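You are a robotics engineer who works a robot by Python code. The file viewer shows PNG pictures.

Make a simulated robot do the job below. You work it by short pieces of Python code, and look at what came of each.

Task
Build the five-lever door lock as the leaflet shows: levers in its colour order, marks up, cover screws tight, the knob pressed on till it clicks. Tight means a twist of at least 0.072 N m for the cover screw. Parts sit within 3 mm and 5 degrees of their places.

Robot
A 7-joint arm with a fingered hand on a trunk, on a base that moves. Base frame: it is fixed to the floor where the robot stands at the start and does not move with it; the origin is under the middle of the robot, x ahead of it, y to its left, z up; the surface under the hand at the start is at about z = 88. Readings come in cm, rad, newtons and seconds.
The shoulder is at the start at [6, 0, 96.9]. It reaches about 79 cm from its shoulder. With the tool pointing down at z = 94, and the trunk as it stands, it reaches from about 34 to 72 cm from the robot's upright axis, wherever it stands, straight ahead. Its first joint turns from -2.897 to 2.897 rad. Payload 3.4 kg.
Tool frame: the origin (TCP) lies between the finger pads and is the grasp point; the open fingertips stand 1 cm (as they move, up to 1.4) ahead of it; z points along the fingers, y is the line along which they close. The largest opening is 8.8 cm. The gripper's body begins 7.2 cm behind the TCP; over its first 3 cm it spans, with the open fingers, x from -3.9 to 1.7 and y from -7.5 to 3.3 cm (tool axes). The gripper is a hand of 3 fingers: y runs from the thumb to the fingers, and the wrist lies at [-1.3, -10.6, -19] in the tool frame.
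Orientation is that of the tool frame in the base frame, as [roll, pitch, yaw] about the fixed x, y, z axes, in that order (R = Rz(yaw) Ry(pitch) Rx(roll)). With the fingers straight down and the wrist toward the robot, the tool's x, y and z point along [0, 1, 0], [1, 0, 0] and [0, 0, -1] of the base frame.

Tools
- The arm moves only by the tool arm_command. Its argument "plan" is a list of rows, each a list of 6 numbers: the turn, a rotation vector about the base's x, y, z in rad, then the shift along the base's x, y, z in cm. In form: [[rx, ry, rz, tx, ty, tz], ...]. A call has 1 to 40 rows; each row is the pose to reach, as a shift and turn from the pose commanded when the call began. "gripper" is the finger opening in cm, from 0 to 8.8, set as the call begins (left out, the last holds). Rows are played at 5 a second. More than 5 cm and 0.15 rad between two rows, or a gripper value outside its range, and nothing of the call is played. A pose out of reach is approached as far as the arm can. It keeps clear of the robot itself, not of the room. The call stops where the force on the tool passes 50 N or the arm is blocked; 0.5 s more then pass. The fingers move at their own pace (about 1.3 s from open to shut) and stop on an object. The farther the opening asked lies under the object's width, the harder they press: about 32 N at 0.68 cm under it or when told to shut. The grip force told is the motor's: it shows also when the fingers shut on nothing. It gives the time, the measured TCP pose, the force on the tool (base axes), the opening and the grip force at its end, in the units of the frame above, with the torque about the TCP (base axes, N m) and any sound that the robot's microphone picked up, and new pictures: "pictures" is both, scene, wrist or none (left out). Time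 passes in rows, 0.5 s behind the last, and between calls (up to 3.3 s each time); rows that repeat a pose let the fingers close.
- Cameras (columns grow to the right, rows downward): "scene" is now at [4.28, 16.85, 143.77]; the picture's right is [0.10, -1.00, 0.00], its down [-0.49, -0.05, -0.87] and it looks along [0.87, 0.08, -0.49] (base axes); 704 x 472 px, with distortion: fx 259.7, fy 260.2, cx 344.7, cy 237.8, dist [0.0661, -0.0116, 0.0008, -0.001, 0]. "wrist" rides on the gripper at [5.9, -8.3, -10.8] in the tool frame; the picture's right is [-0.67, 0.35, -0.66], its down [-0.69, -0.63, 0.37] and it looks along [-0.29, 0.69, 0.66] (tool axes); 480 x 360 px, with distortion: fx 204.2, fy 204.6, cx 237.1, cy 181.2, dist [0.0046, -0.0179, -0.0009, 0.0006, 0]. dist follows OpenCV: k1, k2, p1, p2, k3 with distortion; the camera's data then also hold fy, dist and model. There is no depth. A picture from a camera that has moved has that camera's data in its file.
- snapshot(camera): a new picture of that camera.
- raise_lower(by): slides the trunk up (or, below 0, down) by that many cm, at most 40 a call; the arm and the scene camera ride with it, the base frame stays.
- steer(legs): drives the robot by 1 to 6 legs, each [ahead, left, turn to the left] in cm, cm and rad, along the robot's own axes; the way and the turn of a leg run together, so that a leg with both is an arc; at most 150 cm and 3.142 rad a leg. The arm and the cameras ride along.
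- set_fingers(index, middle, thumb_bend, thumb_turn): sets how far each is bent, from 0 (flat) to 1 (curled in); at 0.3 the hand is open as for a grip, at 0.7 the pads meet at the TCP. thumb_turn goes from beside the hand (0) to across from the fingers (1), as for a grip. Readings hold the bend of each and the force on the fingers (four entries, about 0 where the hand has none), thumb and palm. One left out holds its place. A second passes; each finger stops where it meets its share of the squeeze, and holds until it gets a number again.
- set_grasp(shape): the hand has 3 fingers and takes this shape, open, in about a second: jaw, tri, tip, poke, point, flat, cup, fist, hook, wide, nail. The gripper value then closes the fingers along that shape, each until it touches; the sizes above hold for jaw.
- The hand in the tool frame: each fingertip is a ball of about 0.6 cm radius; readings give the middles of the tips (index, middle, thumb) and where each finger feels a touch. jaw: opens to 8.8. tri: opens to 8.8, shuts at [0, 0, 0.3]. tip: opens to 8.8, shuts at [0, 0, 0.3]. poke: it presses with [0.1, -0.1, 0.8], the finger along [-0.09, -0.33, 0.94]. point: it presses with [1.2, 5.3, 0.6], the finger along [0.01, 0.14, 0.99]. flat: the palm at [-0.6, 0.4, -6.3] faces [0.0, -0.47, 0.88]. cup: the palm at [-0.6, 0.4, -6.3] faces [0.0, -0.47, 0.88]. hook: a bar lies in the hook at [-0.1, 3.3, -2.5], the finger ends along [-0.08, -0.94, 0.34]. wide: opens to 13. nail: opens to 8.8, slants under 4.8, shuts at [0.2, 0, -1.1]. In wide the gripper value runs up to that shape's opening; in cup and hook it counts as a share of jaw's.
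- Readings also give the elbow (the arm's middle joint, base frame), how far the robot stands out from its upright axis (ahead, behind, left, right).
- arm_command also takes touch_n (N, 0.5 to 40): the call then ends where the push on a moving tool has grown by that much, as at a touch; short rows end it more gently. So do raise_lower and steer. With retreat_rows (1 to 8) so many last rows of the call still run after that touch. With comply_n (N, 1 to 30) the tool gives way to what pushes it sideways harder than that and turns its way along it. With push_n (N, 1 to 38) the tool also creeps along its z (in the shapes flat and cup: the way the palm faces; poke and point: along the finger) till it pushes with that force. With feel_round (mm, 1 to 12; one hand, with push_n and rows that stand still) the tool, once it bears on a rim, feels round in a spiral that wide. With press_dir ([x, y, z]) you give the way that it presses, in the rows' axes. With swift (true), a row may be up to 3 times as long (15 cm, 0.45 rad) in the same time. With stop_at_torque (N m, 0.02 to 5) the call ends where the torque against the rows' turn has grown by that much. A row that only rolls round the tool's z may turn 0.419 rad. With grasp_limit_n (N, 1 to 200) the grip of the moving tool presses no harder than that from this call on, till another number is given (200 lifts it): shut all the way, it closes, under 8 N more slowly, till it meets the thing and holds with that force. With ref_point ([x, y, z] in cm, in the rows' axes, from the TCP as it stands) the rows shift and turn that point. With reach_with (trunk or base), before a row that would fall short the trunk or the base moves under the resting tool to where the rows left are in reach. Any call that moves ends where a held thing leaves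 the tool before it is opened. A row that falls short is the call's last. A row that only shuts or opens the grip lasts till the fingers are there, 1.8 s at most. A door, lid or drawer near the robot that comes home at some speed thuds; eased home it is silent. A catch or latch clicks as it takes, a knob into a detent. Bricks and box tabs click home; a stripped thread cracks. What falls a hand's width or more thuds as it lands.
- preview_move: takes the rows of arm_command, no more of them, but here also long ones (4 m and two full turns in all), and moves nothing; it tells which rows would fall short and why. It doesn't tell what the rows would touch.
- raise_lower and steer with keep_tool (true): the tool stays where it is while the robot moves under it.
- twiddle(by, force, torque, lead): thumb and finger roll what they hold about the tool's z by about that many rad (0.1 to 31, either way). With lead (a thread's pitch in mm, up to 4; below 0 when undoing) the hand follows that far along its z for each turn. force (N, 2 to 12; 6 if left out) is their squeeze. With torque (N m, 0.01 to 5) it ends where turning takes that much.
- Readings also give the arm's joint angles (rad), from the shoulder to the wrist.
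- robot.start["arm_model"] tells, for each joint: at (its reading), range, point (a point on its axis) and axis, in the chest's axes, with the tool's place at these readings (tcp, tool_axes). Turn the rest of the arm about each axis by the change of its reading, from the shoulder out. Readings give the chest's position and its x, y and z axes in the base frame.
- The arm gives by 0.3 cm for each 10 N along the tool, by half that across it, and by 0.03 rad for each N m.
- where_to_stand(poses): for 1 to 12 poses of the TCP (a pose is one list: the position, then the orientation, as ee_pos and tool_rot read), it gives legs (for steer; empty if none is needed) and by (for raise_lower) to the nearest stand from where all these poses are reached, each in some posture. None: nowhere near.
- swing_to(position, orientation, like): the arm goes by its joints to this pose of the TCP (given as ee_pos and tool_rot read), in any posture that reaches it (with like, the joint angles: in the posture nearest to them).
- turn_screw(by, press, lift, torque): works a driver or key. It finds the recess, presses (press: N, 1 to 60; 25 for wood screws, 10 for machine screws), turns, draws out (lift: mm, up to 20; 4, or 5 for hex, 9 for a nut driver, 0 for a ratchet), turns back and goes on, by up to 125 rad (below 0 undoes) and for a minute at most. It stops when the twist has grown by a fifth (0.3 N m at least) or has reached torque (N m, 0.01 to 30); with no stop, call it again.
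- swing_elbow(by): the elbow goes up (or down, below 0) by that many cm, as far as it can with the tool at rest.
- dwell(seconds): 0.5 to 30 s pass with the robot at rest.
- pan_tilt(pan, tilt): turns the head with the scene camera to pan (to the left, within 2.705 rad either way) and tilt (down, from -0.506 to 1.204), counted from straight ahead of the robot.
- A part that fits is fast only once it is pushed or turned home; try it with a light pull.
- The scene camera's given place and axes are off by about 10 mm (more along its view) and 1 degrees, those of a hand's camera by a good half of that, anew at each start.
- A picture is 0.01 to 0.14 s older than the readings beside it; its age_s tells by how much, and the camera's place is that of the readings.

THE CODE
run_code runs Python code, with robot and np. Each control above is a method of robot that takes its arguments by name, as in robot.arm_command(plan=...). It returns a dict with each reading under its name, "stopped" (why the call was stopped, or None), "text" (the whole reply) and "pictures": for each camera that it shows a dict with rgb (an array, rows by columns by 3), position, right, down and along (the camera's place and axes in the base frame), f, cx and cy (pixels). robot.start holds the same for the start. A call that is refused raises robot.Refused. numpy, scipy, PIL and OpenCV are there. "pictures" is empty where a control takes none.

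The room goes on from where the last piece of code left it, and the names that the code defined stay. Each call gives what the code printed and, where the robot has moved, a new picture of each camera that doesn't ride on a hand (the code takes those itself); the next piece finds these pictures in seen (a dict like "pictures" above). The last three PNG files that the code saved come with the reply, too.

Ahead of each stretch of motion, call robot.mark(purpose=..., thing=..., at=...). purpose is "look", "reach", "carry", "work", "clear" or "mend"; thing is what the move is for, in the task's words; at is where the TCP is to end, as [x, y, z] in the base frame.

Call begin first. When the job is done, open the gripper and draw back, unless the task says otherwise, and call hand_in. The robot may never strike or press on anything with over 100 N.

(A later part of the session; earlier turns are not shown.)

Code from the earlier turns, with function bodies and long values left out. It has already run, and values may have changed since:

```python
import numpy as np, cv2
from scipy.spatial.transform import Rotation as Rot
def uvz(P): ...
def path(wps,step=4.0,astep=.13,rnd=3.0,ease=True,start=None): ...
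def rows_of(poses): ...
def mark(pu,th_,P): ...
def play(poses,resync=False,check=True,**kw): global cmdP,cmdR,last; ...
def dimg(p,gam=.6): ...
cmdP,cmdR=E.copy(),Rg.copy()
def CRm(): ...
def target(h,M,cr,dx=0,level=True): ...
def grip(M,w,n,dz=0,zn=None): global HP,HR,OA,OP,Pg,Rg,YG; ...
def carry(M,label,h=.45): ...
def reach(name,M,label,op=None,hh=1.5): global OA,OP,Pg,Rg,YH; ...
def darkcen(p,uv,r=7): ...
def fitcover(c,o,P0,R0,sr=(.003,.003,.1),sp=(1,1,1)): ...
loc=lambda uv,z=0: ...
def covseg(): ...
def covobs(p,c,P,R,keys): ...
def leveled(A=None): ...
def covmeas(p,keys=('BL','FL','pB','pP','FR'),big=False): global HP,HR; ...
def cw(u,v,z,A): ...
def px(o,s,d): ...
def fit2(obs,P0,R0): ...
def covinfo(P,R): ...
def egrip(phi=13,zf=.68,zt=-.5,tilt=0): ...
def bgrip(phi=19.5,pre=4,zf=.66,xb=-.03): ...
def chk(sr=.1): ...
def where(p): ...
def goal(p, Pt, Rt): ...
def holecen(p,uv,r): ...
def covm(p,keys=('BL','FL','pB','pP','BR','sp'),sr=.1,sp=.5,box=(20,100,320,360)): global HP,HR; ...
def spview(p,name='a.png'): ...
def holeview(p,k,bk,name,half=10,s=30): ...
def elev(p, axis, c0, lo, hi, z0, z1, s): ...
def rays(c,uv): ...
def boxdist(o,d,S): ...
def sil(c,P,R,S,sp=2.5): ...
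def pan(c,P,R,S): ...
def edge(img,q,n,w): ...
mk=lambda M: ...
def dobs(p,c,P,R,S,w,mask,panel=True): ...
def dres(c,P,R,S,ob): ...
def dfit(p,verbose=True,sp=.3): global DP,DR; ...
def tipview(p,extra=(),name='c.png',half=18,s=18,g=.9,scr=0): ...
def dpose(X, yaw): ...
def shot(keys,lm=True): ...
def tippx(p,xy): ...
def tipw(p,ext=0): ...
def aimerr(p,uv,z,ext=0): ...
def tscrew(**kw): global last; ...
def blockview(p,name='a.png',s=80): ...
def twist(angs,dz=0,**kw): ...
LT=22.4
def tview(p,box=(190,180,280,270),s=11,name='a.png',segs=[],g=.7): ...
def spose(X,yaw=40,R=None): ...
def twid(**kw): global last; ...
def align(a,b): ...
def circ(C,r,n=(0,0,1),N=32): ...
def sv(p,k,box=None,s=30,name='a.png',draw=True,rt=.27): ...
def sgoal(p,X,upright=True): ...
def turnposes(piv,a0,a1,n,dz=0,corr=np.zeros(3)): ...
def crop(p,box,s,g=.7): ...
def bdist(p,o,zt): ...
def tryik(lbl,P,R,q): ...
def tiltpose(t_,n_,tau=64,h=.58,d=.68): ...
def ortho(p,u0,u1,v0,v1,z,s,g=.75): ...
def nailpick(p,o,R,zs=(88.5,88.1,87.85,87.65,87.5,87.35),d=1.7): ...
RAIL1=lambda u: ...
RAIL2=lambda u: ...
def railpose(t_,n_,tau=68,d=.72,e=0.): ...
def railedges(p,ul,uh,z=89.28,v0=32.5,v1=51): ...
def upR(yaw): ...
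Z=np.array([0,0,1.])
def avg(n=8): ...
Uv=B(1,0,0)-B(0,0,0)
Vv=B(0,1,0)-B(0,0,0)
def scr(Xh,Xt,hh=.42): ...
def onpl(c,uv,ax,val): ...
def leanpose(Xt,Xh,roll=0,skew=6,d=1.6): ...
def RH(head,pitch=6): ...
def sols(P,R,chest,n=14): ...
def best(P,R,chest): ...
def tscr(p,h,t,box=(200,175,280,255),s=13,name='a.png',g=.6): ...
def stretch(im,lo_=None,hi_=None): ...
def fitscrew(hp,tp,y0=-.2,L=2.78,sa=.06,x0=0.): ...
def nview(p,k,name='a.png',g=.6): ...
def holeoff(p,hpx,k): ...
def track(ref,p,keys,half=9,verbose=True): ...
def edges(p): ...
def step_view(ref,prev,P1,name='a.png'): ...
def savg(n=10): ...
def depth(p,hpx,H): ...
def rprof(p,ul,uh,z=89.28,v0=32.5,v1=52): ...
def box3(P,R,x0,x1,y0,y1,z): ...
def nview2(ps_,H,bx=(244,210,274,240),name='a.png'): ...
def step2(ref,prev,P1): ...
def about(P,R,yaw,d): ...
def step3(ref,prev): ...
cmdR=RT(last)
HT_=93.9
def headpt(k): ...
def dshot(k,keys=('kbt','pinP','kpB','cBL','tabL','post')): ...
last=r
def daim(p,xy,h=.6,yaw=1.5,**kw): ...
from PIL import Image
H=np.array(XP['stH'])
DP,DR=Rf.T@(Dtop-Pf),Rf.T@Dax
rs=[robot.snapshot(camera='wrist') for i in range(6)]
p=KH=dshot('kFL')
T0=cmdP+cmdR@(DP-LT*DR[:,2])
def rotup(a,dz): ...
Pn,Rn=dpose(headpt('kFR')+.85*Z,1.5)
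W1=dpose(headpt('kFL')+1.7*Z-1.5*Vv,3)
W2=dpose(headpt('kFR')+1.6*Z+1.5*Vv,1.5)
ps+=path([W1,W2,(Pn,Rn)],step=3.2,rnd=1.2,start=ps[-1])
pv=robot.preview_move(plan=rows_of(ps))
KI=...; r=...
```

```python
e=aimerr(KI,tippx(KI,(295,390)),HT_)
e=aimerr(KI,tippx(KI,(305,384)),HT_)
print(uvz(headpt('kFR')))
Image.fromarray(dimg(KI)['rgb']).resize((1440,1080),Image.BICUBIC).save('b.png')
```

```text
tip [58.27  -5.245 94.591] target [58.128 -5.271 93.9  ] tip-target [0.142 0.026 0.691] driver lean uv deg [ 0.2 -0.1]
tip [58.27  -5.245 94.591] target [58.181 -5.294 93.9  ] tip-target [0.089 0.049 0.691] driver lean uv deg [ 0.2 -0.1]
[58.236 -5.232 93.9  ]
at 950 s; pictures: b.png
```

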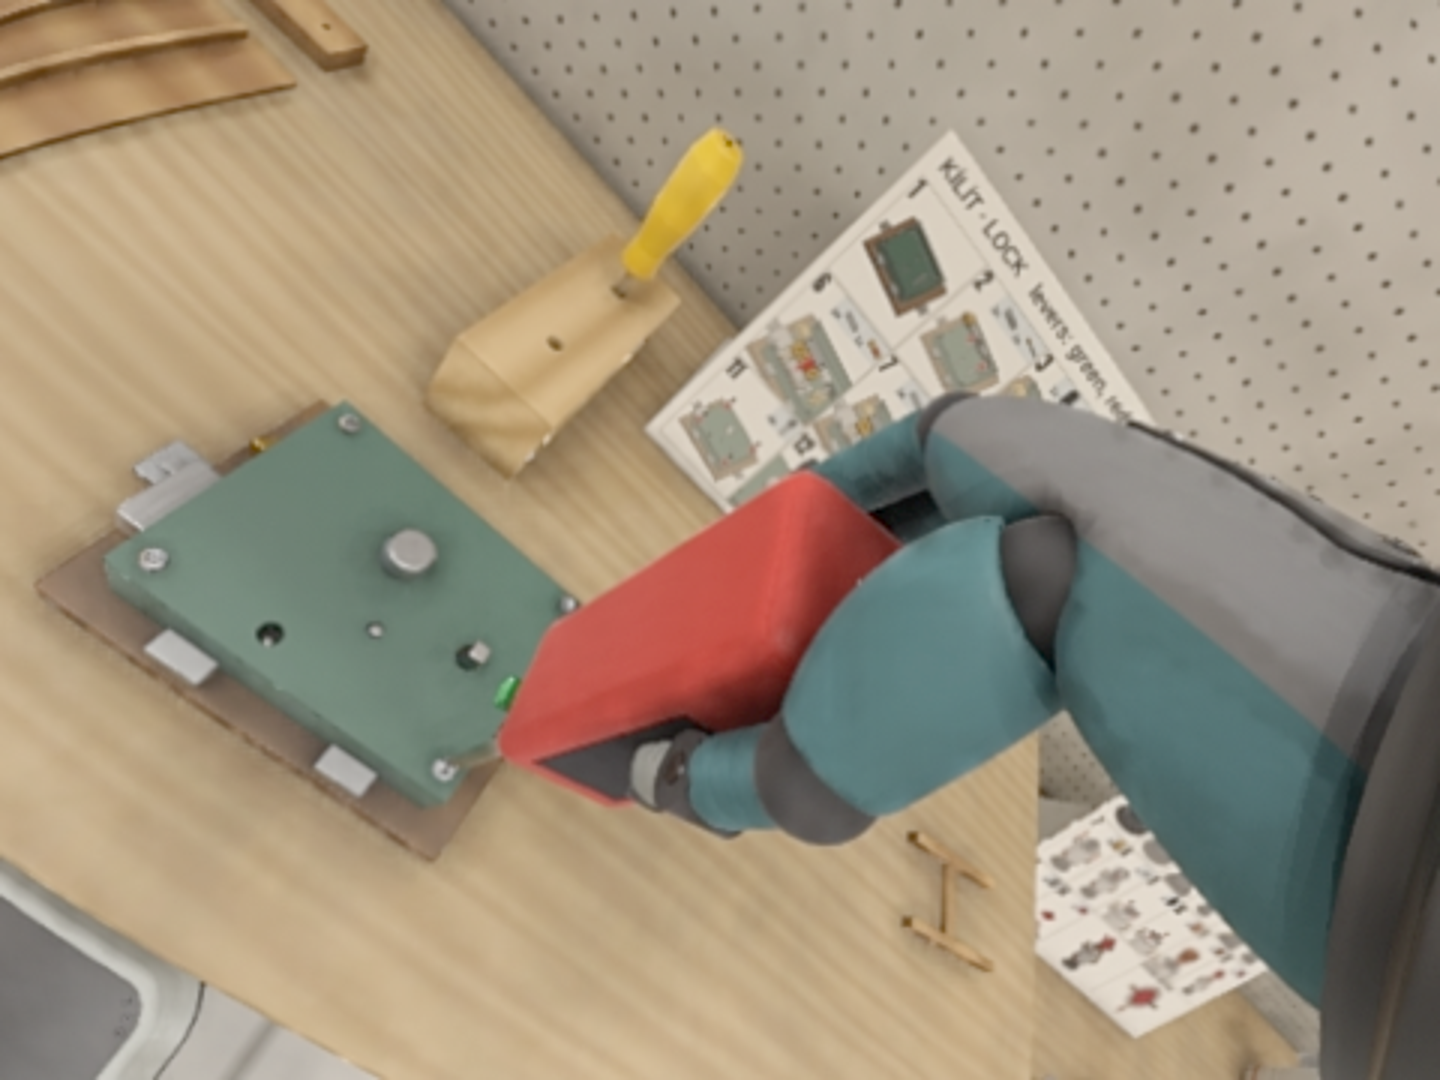

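```python
mark('work','front-right cover screw: drive it tight',cmdP-1.6*Z)
tscrew(by=60,press=10,lift=6)
p=KJ=dshot('kFR',keys=('kpB','kFL','tabL','tabR','cBL','pinP'))
print(last['fingertips'],last['joint angles'],'tip',uvz(tipw(KJ)))
for nm,t in zip(['index','middle','thumb'],last['touch']):
    print(nm,np.round(DR.T@(np.array(t)-DP),2))
```

```text
t 987.0 uvz [ 58.869  -5.73  110.09 ] rot [3.2 1.1 2. ] F [ 0.5  0.1 -5.1] M [ 0.03 -0.09  0.12] w 3.05 g 22.2 ff [14.2, 9.0, 0.0, 0.0, 22.7, 0.0]
   > touch: [[0.47, 1.62, 0.44], [-1.03, 1.95, 0.33], [-0.5, -2.54, 0.22]]
   > turned: 0.0
   > stopped: the bit climbs out: the screw is home, or wants a harder push
TEXT: ['finger forces: [14.2, 9.0, 0.0, 0.0, 22.7, 0.0]', 'fingertips: [[0.49, 1.94, 0.41], [-0.91, 2.31, 0.37], [-0.54, -2.77, 0.21]]', 'touch: [[0.47, 1.62, 0.44], [-1.03, 1.95, 0.33], [-0.5, -2.54, 0.22]]', 'turned: 0.0', 'stopped: the bit climbs out: the screw is home, or wants a harder push']
driver top [ 0.13 -0.73 -5.15] tip [-0.49 -0.25 17.24] lean x,y deg [-1.59  1.23] spin 14.0 res 0.09 n 114 tip px [150.  254.7]
[[0.49, 1.94, 0.41], [-0.91, 2.31, 0.37], [-0.54, -2.77, 0.21]] [2.197, 1.019, 2.098, 2.208, -0.871, 0.976, 0.166] tip [58.303 -5.273 92.856]
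index [ 2.28 -0.06 -5.62]
middle [ 2.24 -1.6  -5.56]
thumb [-1.99 -0.   -5.34]
at 987 s; pictures: scene, g.png, c.png
```

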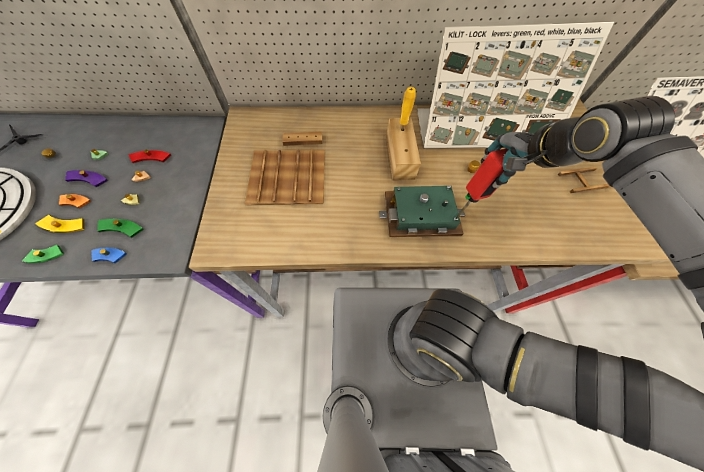

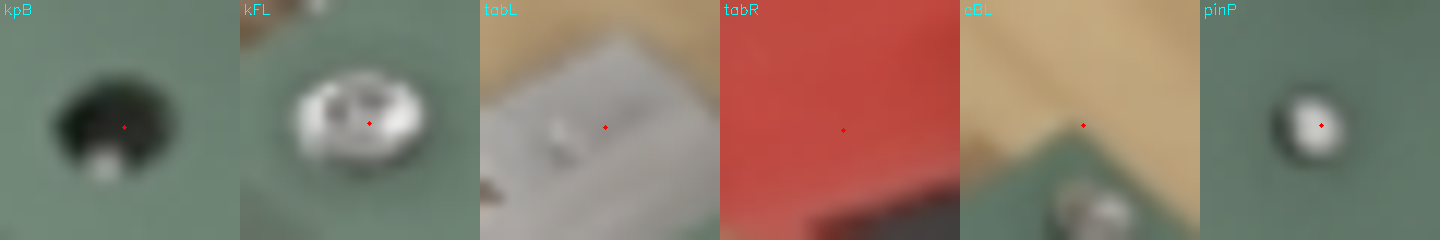

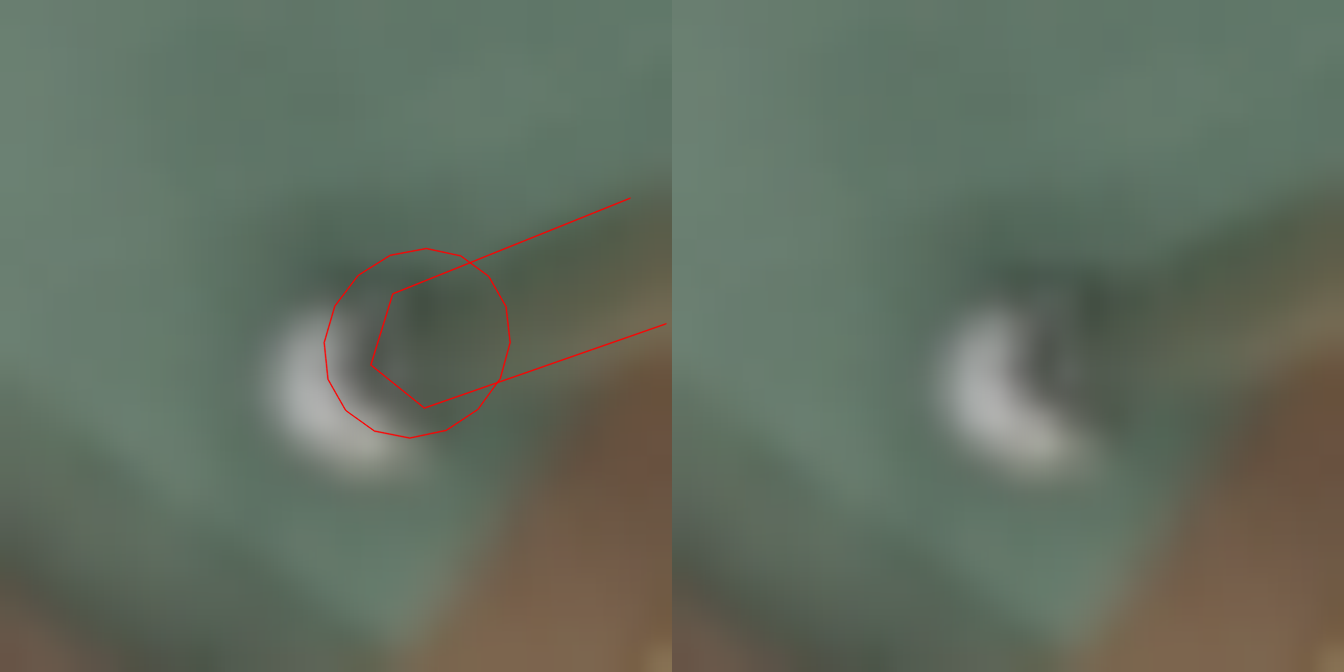

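```python
T0=cmdP+cmdR@(DP-LT*DR[:,2])
ps=[rotup(1.5,.25),rotup(2.5,.8),rotup(2.5,1.7)]
Pn,Rn=dpose(headpt('kBR')+.85*Z,1.5)
W1=dpose(headpt('kFR')+1.7*Z+1.5*Uv,3);W2=dpose(headpt('kBR')+1.6*Z-1.5*Uv,1.5)
ps+=path([W1,W2,(Pn,Rn)],step=3.0,rnd=1.2,start=ps[-1])
print([uvz(P+R@(DP-LT*DR[:,2])).round(1).tolist() for P,R in ps])
pv=robot.preview_move(plan=rows_of(ps));print(pv['text'])
if 'every row is in reach' in pv['text']:
    mark('carry','electric driver to the back-right cover screw',Pn)
    r=play(ps)
    p=KK=dshot('kBR',keys=('kpB','kFL','kFR','kbt','cBL','pinP'))
    print(last['fingertips'],last['joint angles'])
    Image.fromarray(dimg(KK)['rgb']).resize((1440,1080),Image.BICUBIC).save('b.png')
```

```text
[[58.3, -5.3, 93.1], [58.3, -5.3, 93.7], [58.3, -5.3, 94.6], [59.3, -5.3, 95.3], [61.6, -5.2, 95.6], [64.0, -5.1, 95.5], [66.4, -5.1, 95.5], [67.7, -5.1, 95.0], [68.2, -5.1, 94.8]]
every row is in reach
fingertips at the last pose, as now bent (base frame): [[70.5, 7.9, 111.7], [71.2, 6.6, 111.6], [66.1, 6.0, 112.0]]
t 989.2 uvz [ 68.866  -5.126 112.14 ] rot [1.6 1.7 1.2] F [-0.2 -0.3 -3.2] M [-0.03 -0.01  0.03] w 2.98 g 22.1 ff [13.4, 8.3, 0.0, 0.0, 21.7, 0.0]
   > touch: [[0.47, 1.61, 0.33], [-0.87, 1.86, 0.37], [-0.43, -2.52, 0.16]]
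   ee-cmd [ 0.024 -0.074  0.151]
driver top [ 0.18 -0.77 -5.16] tip [-0.42 -0.29 17.22] lean x,y deg [-1.55  1.23] spin 11.5 res 0.10 n 116 tip px [149.4 254.7]
[[0.49, 1.94, 0.41], [-0.94, 2.24, 0.51], [-0.54, -2.77, 0.21]] [1.754, 0.794, 1.82, 1.854, -0.85, 0.932, 0.202]
at 989 s; pictures: scene, g.png, c.png, b.png
```

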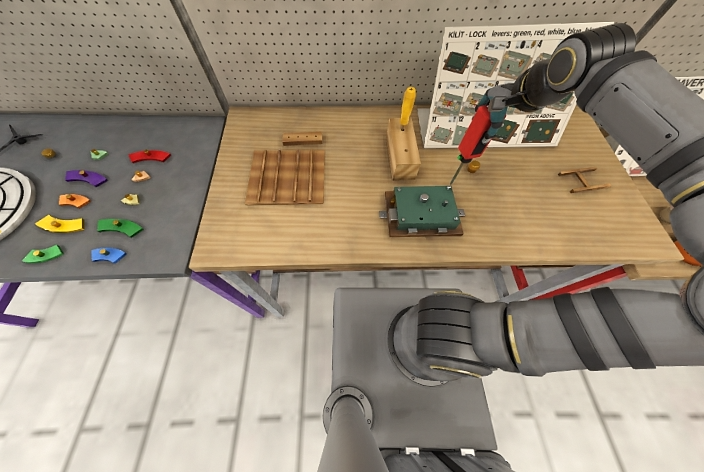

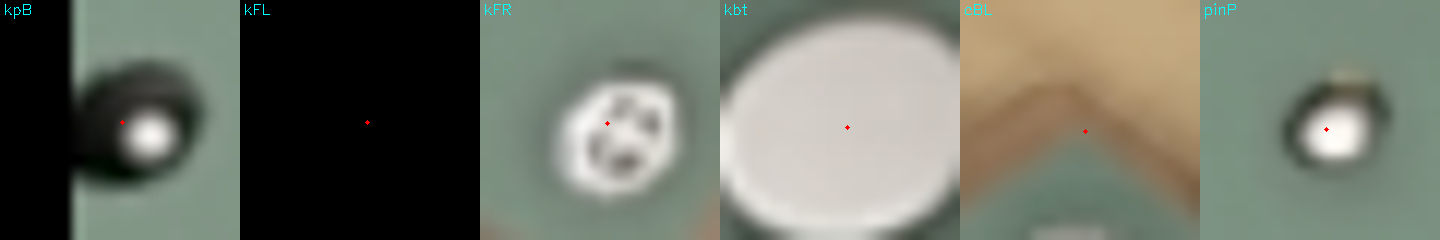

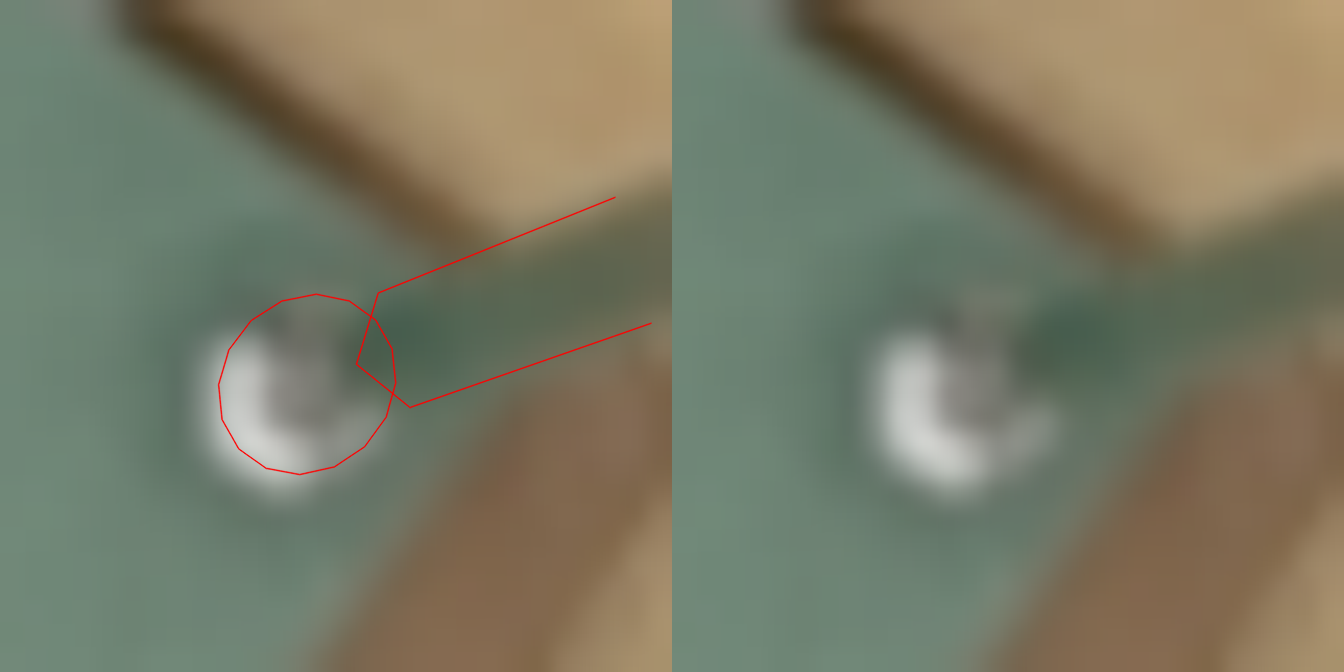

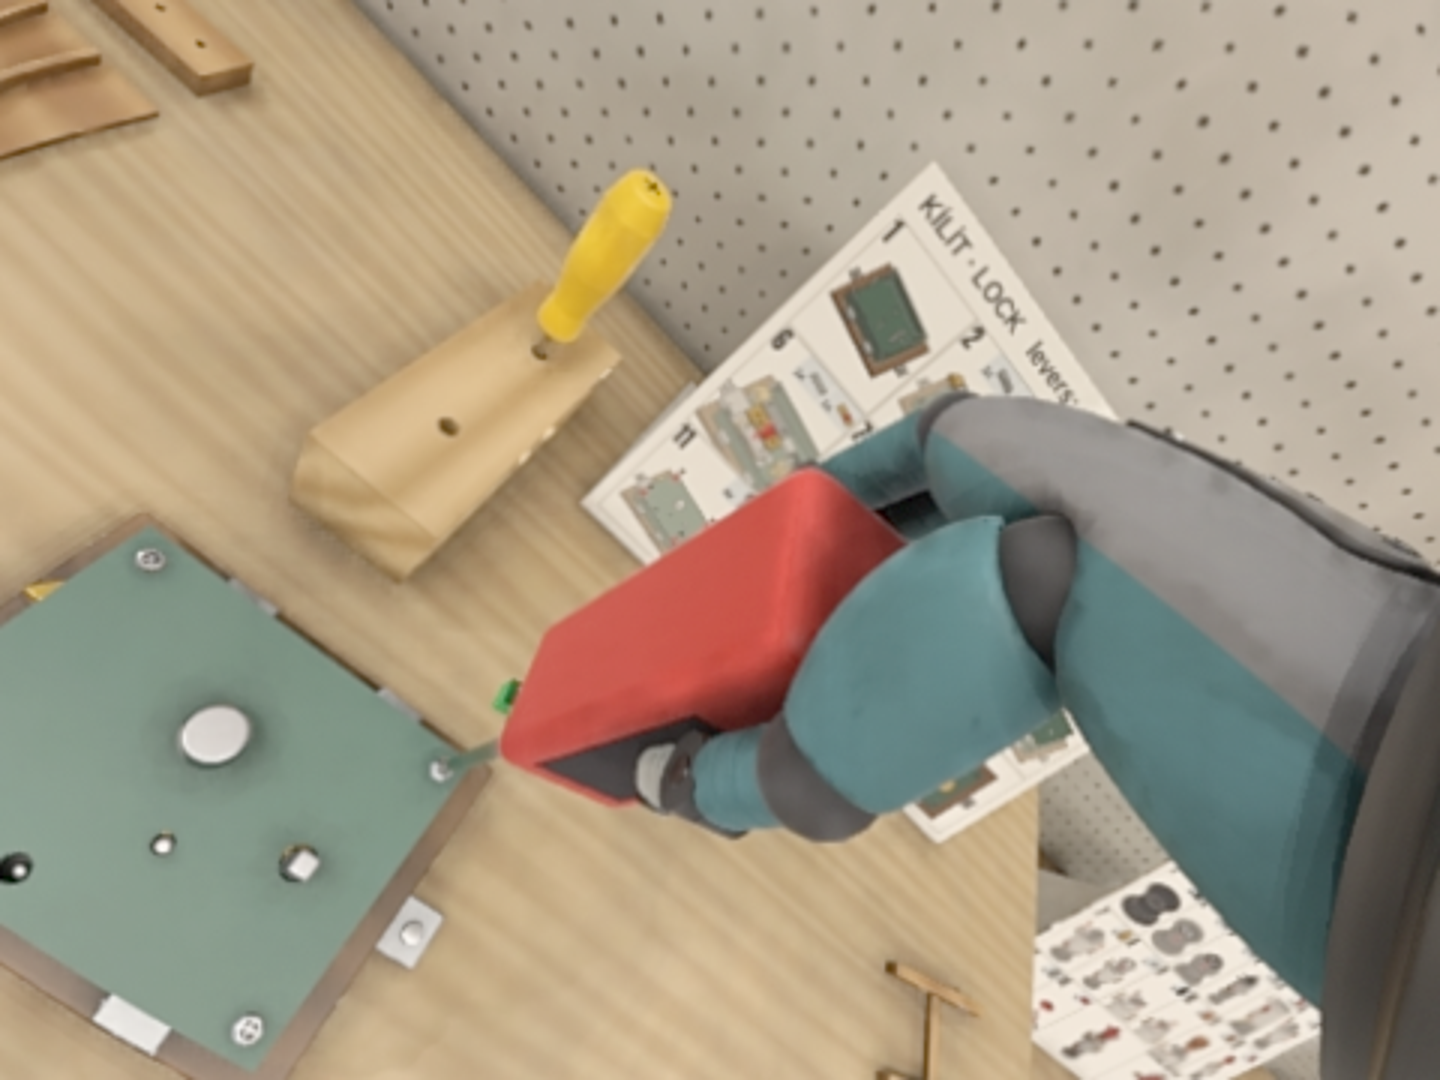

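```python
e=aimerr(KK,tippx(KK,(297,392)),HT_)
if np.linalg.norm(e[:2])<.16:
    mark('work','back-right cover screw: drive it tight',cmdP-1.7*Z)
    tscrew(by=60,press=10,lift=6)
    p=KL=dshot('kBR',keys=('kpB','kFL','kFR','kbt','cBL','pinP'))
    print(last['fingertips'],last['joint angles'],'tip',uvz(tipw(KL)))
    for nm,t in zip(['index','middle','thumb'],last['touch']):
        print(nm,np.round(DR.T@(np.array(t)-DP),2))
```

```text
tip [68.193 -5.05  94.845] target [68.16  -5.063 93.9  ] tip-target [0.033 0.013 0.945] driver lean uv deg [-0.  0.]
t 1060.2 uvz [ 68.313  -5.212 110.22 ] rot [ 2.5 -0.2  1.2] F [ 1.1  0.  -2.4] M [0.01 0.03 0.01] w 2.98 g 22.0 ff [13.8, 7.8, 0.0, 0.0, 22.0, 0.1]
   > touch: [[0.47, 1.64, 0.41], [-0.91, 1.88, 0.39], [-0.01, -2.49, 0.19]]
   > turned: 0.0
   > stopped: it turns freely and follows no thread
TEXT: ['finger forces: [13.8, 7.8, 0.0, 0.0, 22.0, 0.1]', 'fingertips: [[0.54, 1.97, 0.47], [-0.94, 2.24, 0.51], [-0.09, -2.79, 0.16]]', 'touch: [[0.47, 1.64, 0.41], [-0.91, 1.88, 0.39], [-0.01, -2.49, 0.19]]', 'turned: 0.0', 'stopped: it turns freely and follows no thread']
driver top [ 0.29 -0.74 -5.19] tip [ 0.01 -0.19 17.2 ] lean x,y deg [-0.72  1.4 ] spin 5.3 res 0.08 n 120 tip px [147.2 252. ]
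[[0.54, 1.97, 0.47], [-0.94, 2.24, 0.51], [-0.09, -2.79, 0.16]] [1.82, 0.792, 1.81, 1.939, -0.846, 0.829, 0.197] tip [68.169 -4.469 93.036]
index [ 2.25  0.05 -5.66]
middle [ 2.37 -1.35 -5.66]
thumb [-1.9  -0.06 -5.34]
at 1060 s; pictures: scene, g.png, c.png
```

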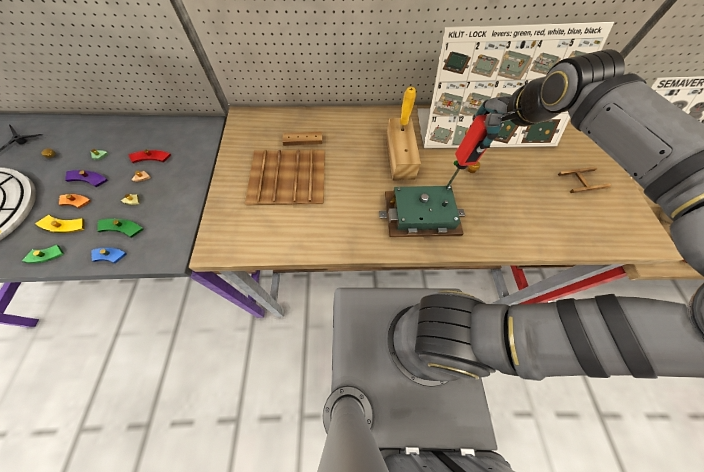

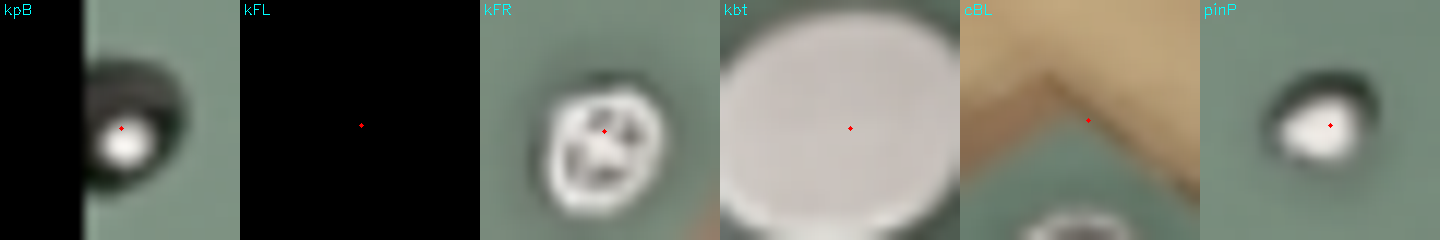

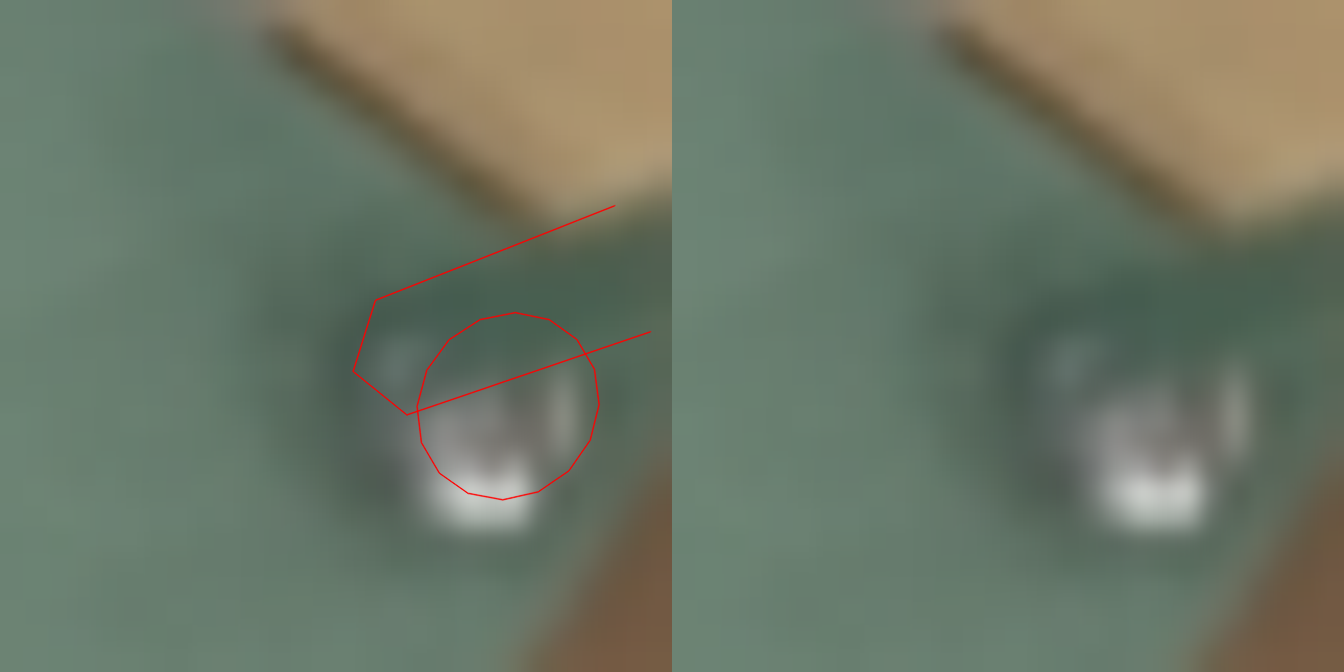

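```python
T0=cmdP+cmdR@(DP-LT*DR[:,2])
Pn,Rn=dpose(headpt('kBR')+.6*Z,1.5)
mark('mend','back-right cover screw: aim the bit anew',Pn)
ps=[(cmdP+.4*Z+.1*Vv,cmdR),(cmdP+1.1*Z+.12*Vv,cmdR),(cmdP+1.6*Z+.05*Vv,cmdR)]
ps+=path([(Pn,Rn)],step=.4,astep=.02,ease=False,start=ps[-1])
print([uvz(P+R@(DP-LT*DR[:,2])).round(2).tolist() for P,R in ps])
r=play(ps)
p=KM=dshot('kBR',keys=('kpB','post','kFR','kbt','cBL','pinP'))
```

```text
[[68.17, -4.37, 93.44], [68.17, -4.35, 94.14], [68.17, -4.42, 94.64], [68.19, -4.64, 94.59], [68.21, -4.86, 94.54], [68.22, -5.08, 94.5]]
t 1061.8 uvz [ 68.989  -5.524 111.83 ] rot [0.6 1.5 1.2] F [ 0.5 -0.9 -4. ] M [-0.01 -0.03  0.  ] w 2.98 g 21.4 ff [13.9, 8.0, 0.0, 0.1, 21.9, 0.0]
   > touch: [[0.49, 1.72, 0.38], [-0.89, 1.75, 0.44], [0.03, -2.51, 0.18]]
   ee-cmd [ 0.149 -0.237  0.142]
driver top [ 0.36 -0.81 -5.21] tip [-0.18 -0.06 17.17] lean x,y deg [-1.36  1.93] spin 5.4 res 0.09 n 118 tip px [149.1 251.9]
at 1062 s; pictures: scene, g.png, c.png
```

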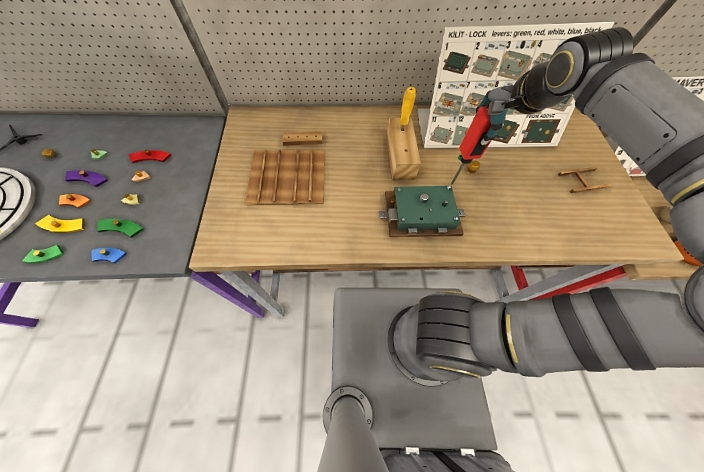

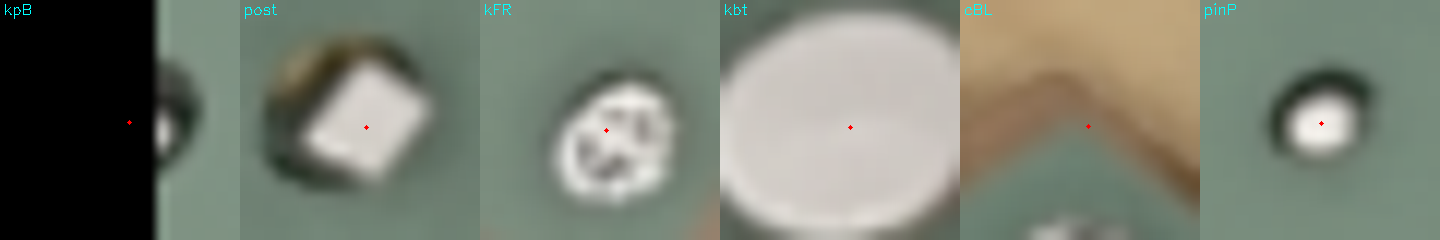

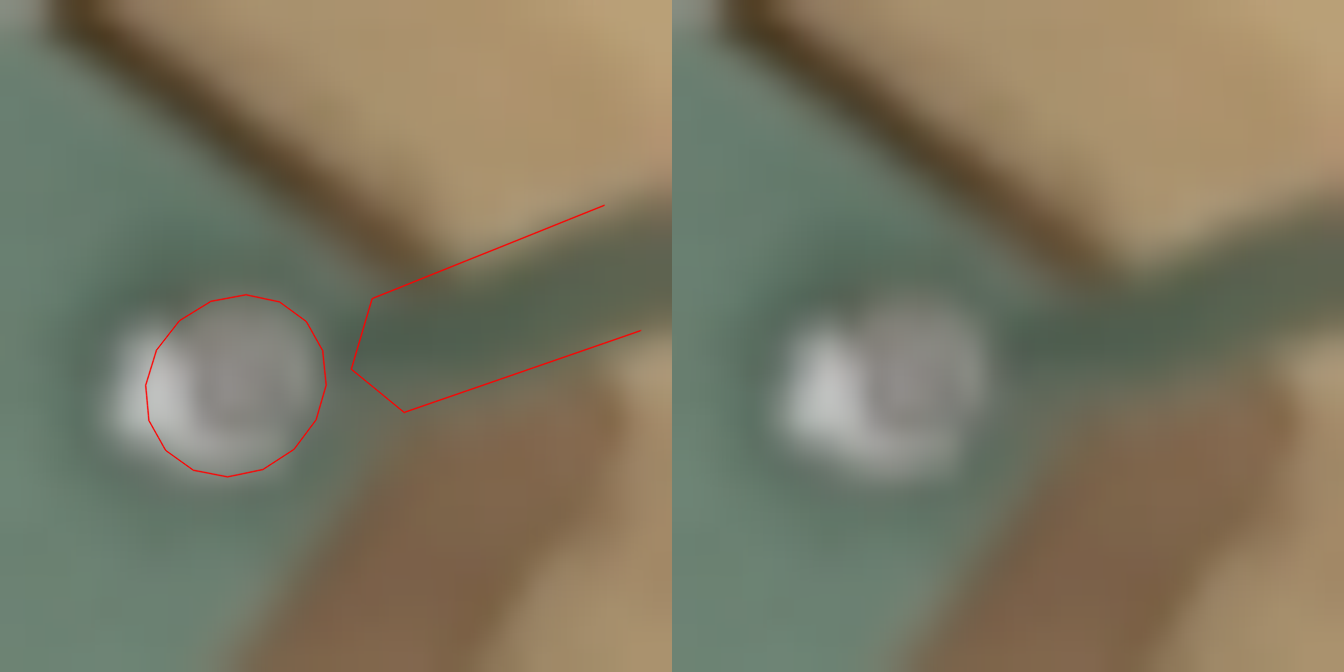

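```python
e=aimerr(KM,tippx(KM,(228,383)),HT_)
import copy
for nm,q,xy in (('KK',KK,(297,392)),('KM',KM,(228,383))):
    q2=dict(q);q2['fix']=q['fix']
    if nm=='KM': track(KKr,q2,['post','kFR','kbt','cBL','pinP','tabR','kBL'])
    else: KKr=q2
    print(nm);aimerr(q2,tippx(q,xy),HT_)
qq=avg(16);qq['fix']=KM['fix'];qq['drv']=KM['drv'];tipview(qq,extra=[(headpt('kBR'),.46)],half=22,s=15,g=.9)
```

```text
tip [68.437 -5.379 94.591] target [68.207 -5.039 93.9  ] tip-target [ 0.23  -0.34   0.691] driver lean uv deg [ 0.5 -0.6]
KK
tip [68.193 -5.05  94.845] target [68.16  -5.063 93.9  ] tip-target [0.033 0.013 0.945] driver lean uv deg [-0.  0.]
track n 6 rms 0.17 moved from ref [ 0.019 -0.362 -0.31 ] rot [-0.91 -0.01 -0.  ]
KM
tip [68.442 -5.436 94.585] target [68.212 -5.095 93.9  ] tip-target [ 0.23  -0.341  0.685] driver lean uv deg [ 0.7 -0.7]
at 1062 s; pictures: c.png
```

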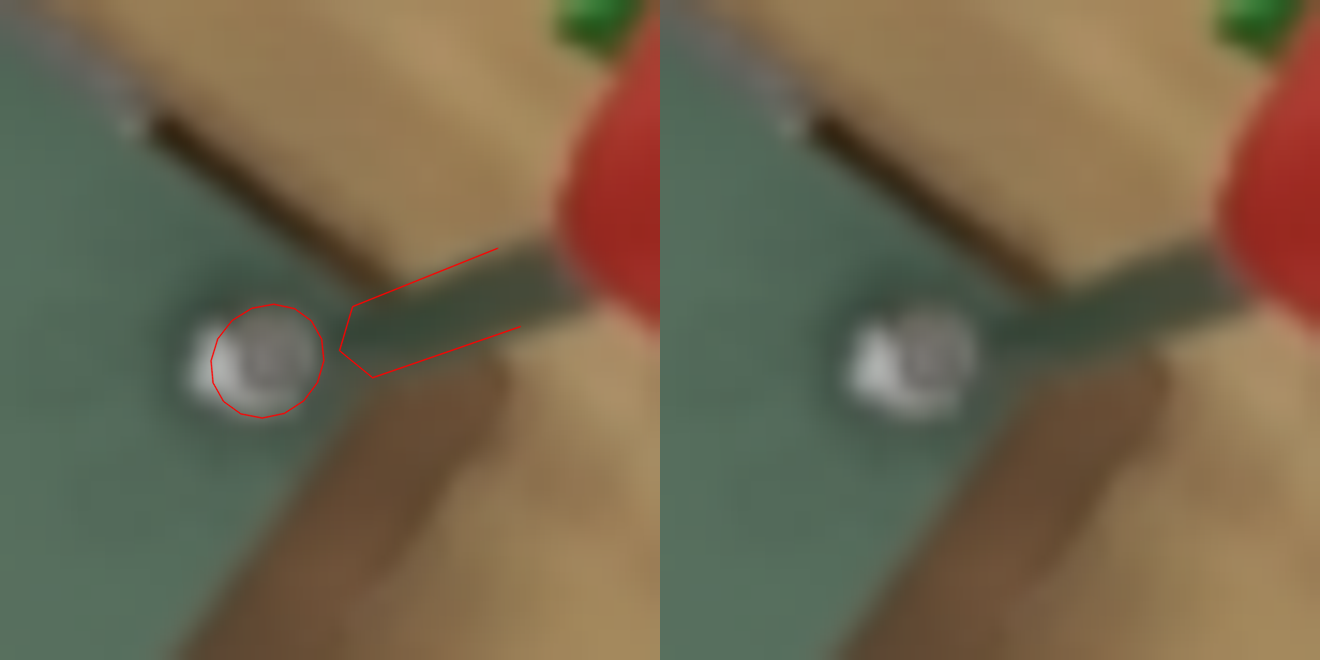

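```python
daim(KM,(234,380),h=.5)
p=KN=dshot('kBR',keys=('kpB','post','kFR','kbt','cBL','pinP'))
```

```text
tip [68.437 -5.379 94.591] target [68.236 -5.054 93.9  ] tip-target [ 0.201 -0.325  0.691] driver lean uv deg [ 0.5 -0.6]
t 1062.8 uvz [ 68.808  -5.228 111.59 ] rot [1.1 1.9 1.3] F [-0.2  0.3 -3.6] M [ 0.04 -0.04 -0.03] w 2.98 g 22.4 ff [13.9, 8.0, 0.0, 0.0, 21.9, 0.1]
   > touch: [[0.52, 1.79, 0.41], [-0.85, 1.77, 0.37], [0.01, -2.46, 0.17]]
   ee-cmd [ 0.004 -0.078  0.1  ]
driver top [ 0.36 -0.81 -5.2 ] tip [-0.19 -0.06 17.18] lean x,y deg [-1.4   1.91] spin 5.3 res 0.10 n 117 tip px [149.2 252. ]
at 1063 s; pictures: scene, g.png, c.png
```

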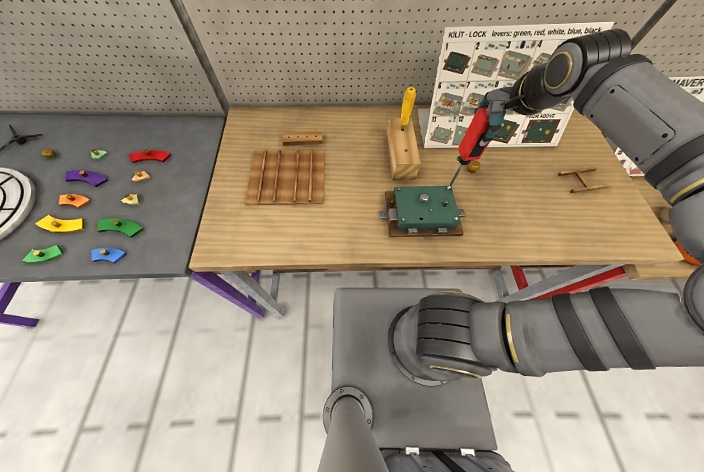

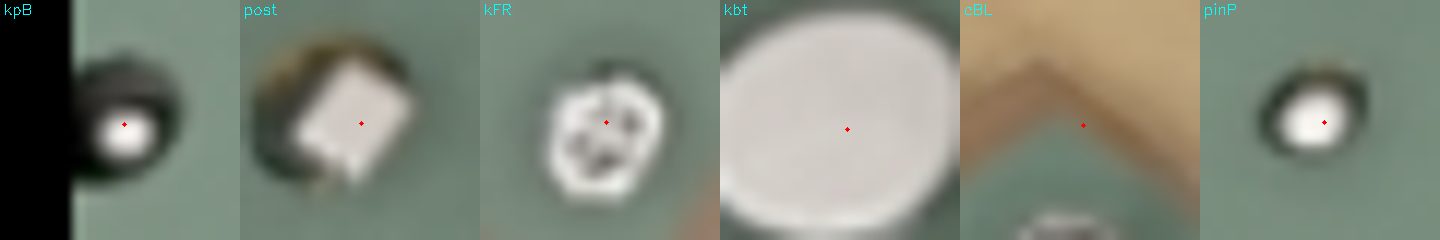

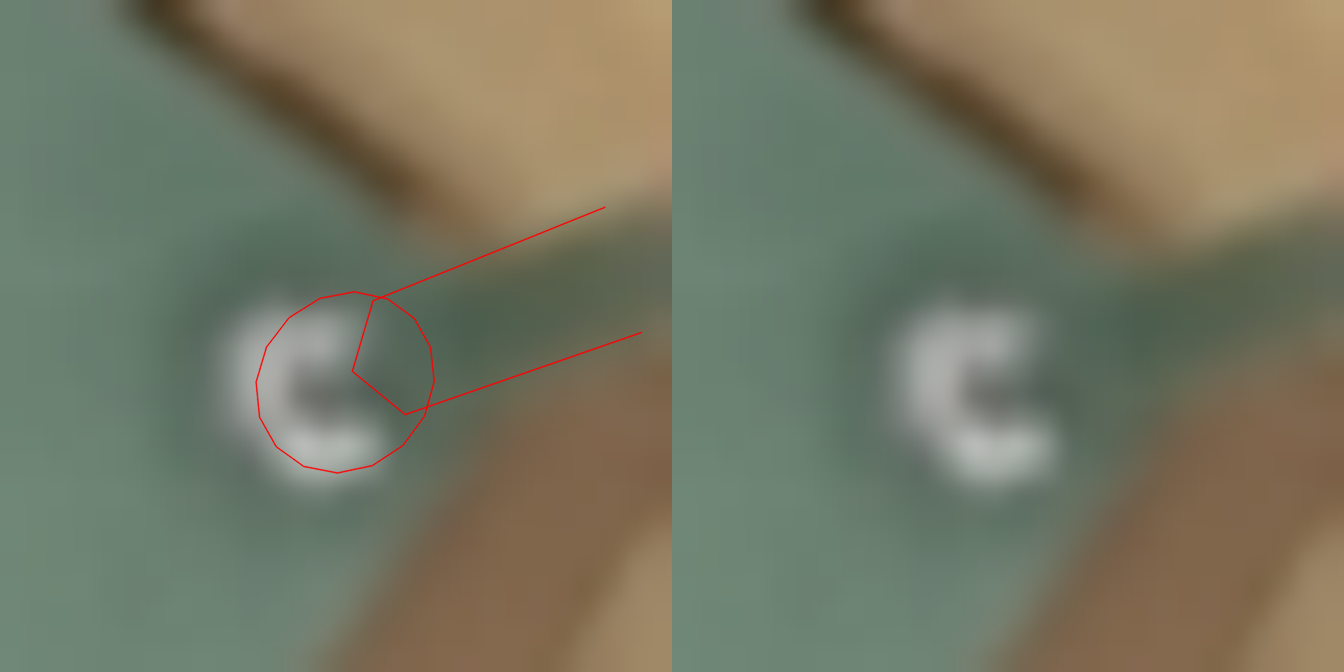

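```python
e=aimerr(KN,tippx(KN,(320,385)),HT_)
if np.linalg.norm(e[:2])<.13:
    mark('work','back-right cover screw: drive it tight',cmdP-1.4*Z)
    tscrew(by=60,press=10,lift=6)
    p=KO=dshot('kBR',keys=('kpB','post','kFR','kbt','cBL','pinP'))
    print(last['fingertips'],last['joint angles'],'tip',uvz(tipw(KO)))
    for nm,t in zip(['index','middle','thumb'],last['touch']):
        print(nm,np.round(DR.T@(np.array(t)-DP),2))
```

```text
tip [68.159 -4.986 94.375] target [68.135 -4.983 93.9  ] tip-target [ 0.024 -0.003  0.475] driver lean uv deg [-0. -0.]
t 1092.0 uvz [ 68.639  -5.147 110.14 ] rot [1.9 0.6 2. ] F [-0.3 -0.8 -6. ] M [-0.01 -0.11  0.12] w 2.94 g 21.8 ff [14.3, 8.8, 0.0, 0.1, 23.0, 0.1]
   > touch: [[0.47, 1.7, 0.4], [-0.89, 2.0, 0.4], [-0.61, -2.43, 0.18]]
   > turned: 0.0
   > stopped: the bit climbs out: the screw is home, or wants a harder push
TEXT: ['finger forces: [14.3, 8.8, 0.0, 0.1, 23.0, 0.1]', 'fingertips: [[0.62, 2.06, 0.41], [-0.83, 2.37, 0.42], [-0.52, -2.8, 0.25]]', 'touch: [[0.47, 1.7, 0.4], [-0.89, 2.0, 0.4], [-0.61, -2.43, 0.18]]', 'turned: 0.0', 'stopped: the bit climbs out: the screw is home, or wants a harder push']
driver top [ 0.21 -0.77 -5.23] tip [-0.53 -0.06 17.15] lean x,y deg [-1.88  1.82] spin 13.1 res 0.12 n 115 tip px [151.4 253.5]
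[[0.62, 2.06, 0.41], [-0.83, 2.37, 0.42], [-0.52, -2.8, 0.25]] [1.798, 0.775, 1.789, 1.922, -0.827, 0.833, 0.171] tip [68.417 -5.1   92.985]
index [ 2.33 -0.08 -5.69]
middle [ 2.31 -1.47 -5.75]
thumb [-1.93 -0.21 -5.38]
at 1092 s; pictures: scene, g.png, c.png
```

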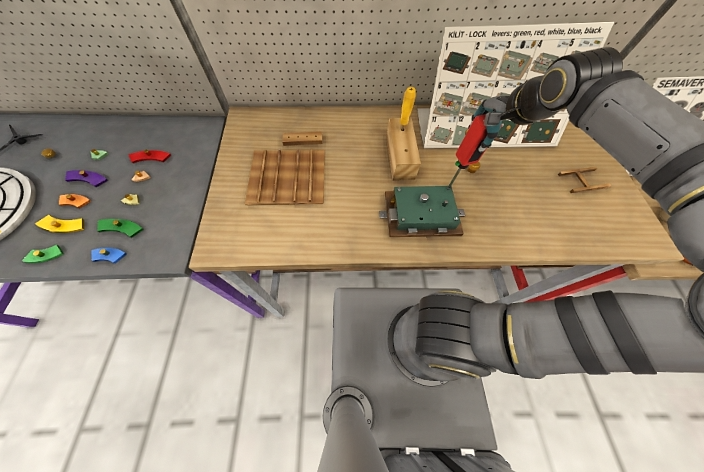

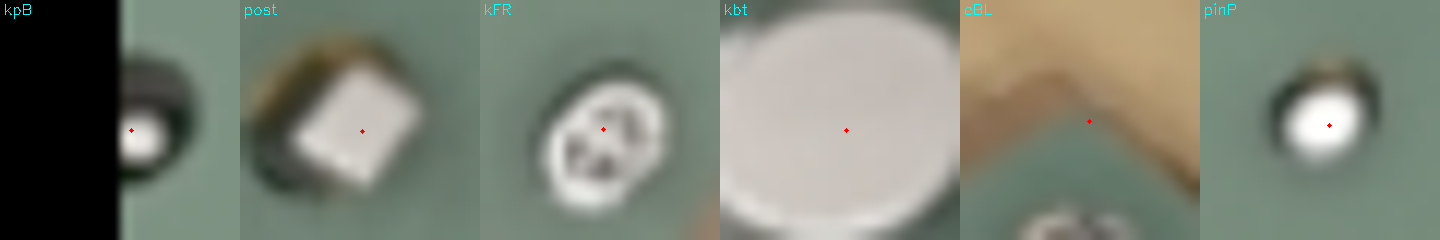

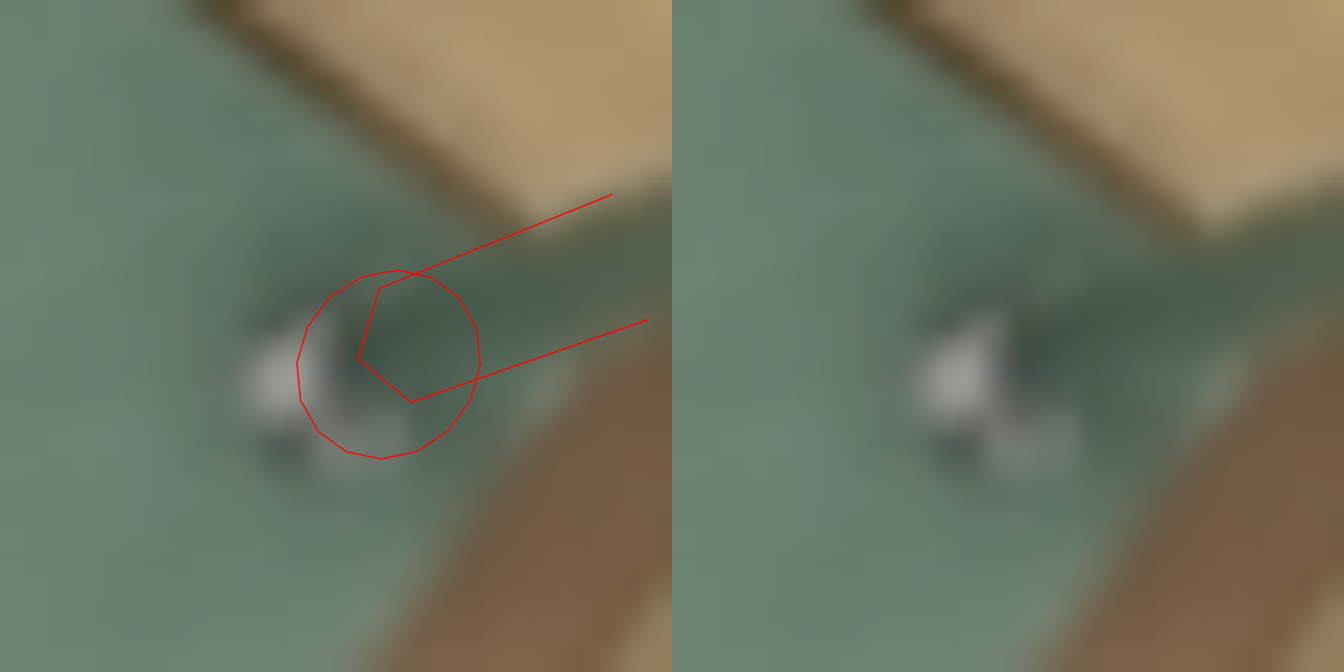

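```python
T0=cmdP+cmdR@(DP-LT*DR[:,2])
ps=[rotup(1.5,.25),rotup(2.5,.8),rotup(2.5,1.8)]
Pn,Rn=dpose(H+.7*Z,-10)
d=(H-T0)*[1,1,0];d/=np.linalg.norm(d)
W1=dpose(T0+3.6*Z+2.5*d,1);W2=dpose(H+1.6*Z-2*d,-10)
ps+=path([W1,W2,(Pn,Rn)],step=3.2,rnd=1.5,start=ps[-1])
print([uvz(P+R@(DP-LT*DR[:,2])).round(1).tolist() for P,R in ps])
pv=robot.preview_move(plan=rows_of(ps));print(pv['text'])
if 'every row is in reach' in pv['text']:
    mark('carry','electric driver back into its stand',Pn-7.4*Z)
    r=play(ps)
    KP=avg(6);KP['fix']=((KP['ee']+cmdP)/2,cmdR);dfit(KP)
    tipview(KP,extra=[(H,.5)],half=14,s=24,g=.7)
    Image.fromarray(dimg(KP)['rgb']).resize((1440,1080),Image.BICUBIC).save('b.png')
    print(last['joint angles'])
```

```text
[[68.4, -5.1, 93.2], [68.4, -5.1, 93.8], [68.4, -5.1, 94.8], [69.3, -4.4, 95.6], [71.0, -2.9, 96.6], [73.0, -1.1, 96.6], [75.1, 0.7, 96.6], [77.2, 2.5, 96.6], [79.2, 4.2, 96.5], [80.4, 5.2, 96.0], [80.8, 5.6, 95.7]]
every row is in reach
fingertips at the last pose, as now bent (base frame): [[81.2, 20.1, 112.5], [81.5, 18.7, 112.4], [76.4, 19.0, 112.8]]
t 1094.7 uvz [ 81.502   5.379 112.87 ] rot [  2.   2. -10.] F [-0.4 -0.4 -3.1] M [0.01 0.01 0.  ] w 2.93 g 22.0 ff [12.6, 9.8, 0.0, 0.0, 22.5, 0.0]
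   > touch: [[0.53, 1.65, 0.42], [-0.86, 1.97, 0.41], [-0.48, -2.38, 0.24]]
   ee-cmd [ 0.094 -0.112 -0.006]
driver top [ 0.25 -0.72 -5.22] tip [-0.84 -0.23 17.15] lean x,y deg [-2.78  1.26] spin 12.1 res 0.09 n 115 tip px [152.5 256.1]
[0.869, 0.663, 1.257, 1.384, -0.935, 0.995, 0.62]
at 1095 s; pictures: scene, c.png, b.png
```

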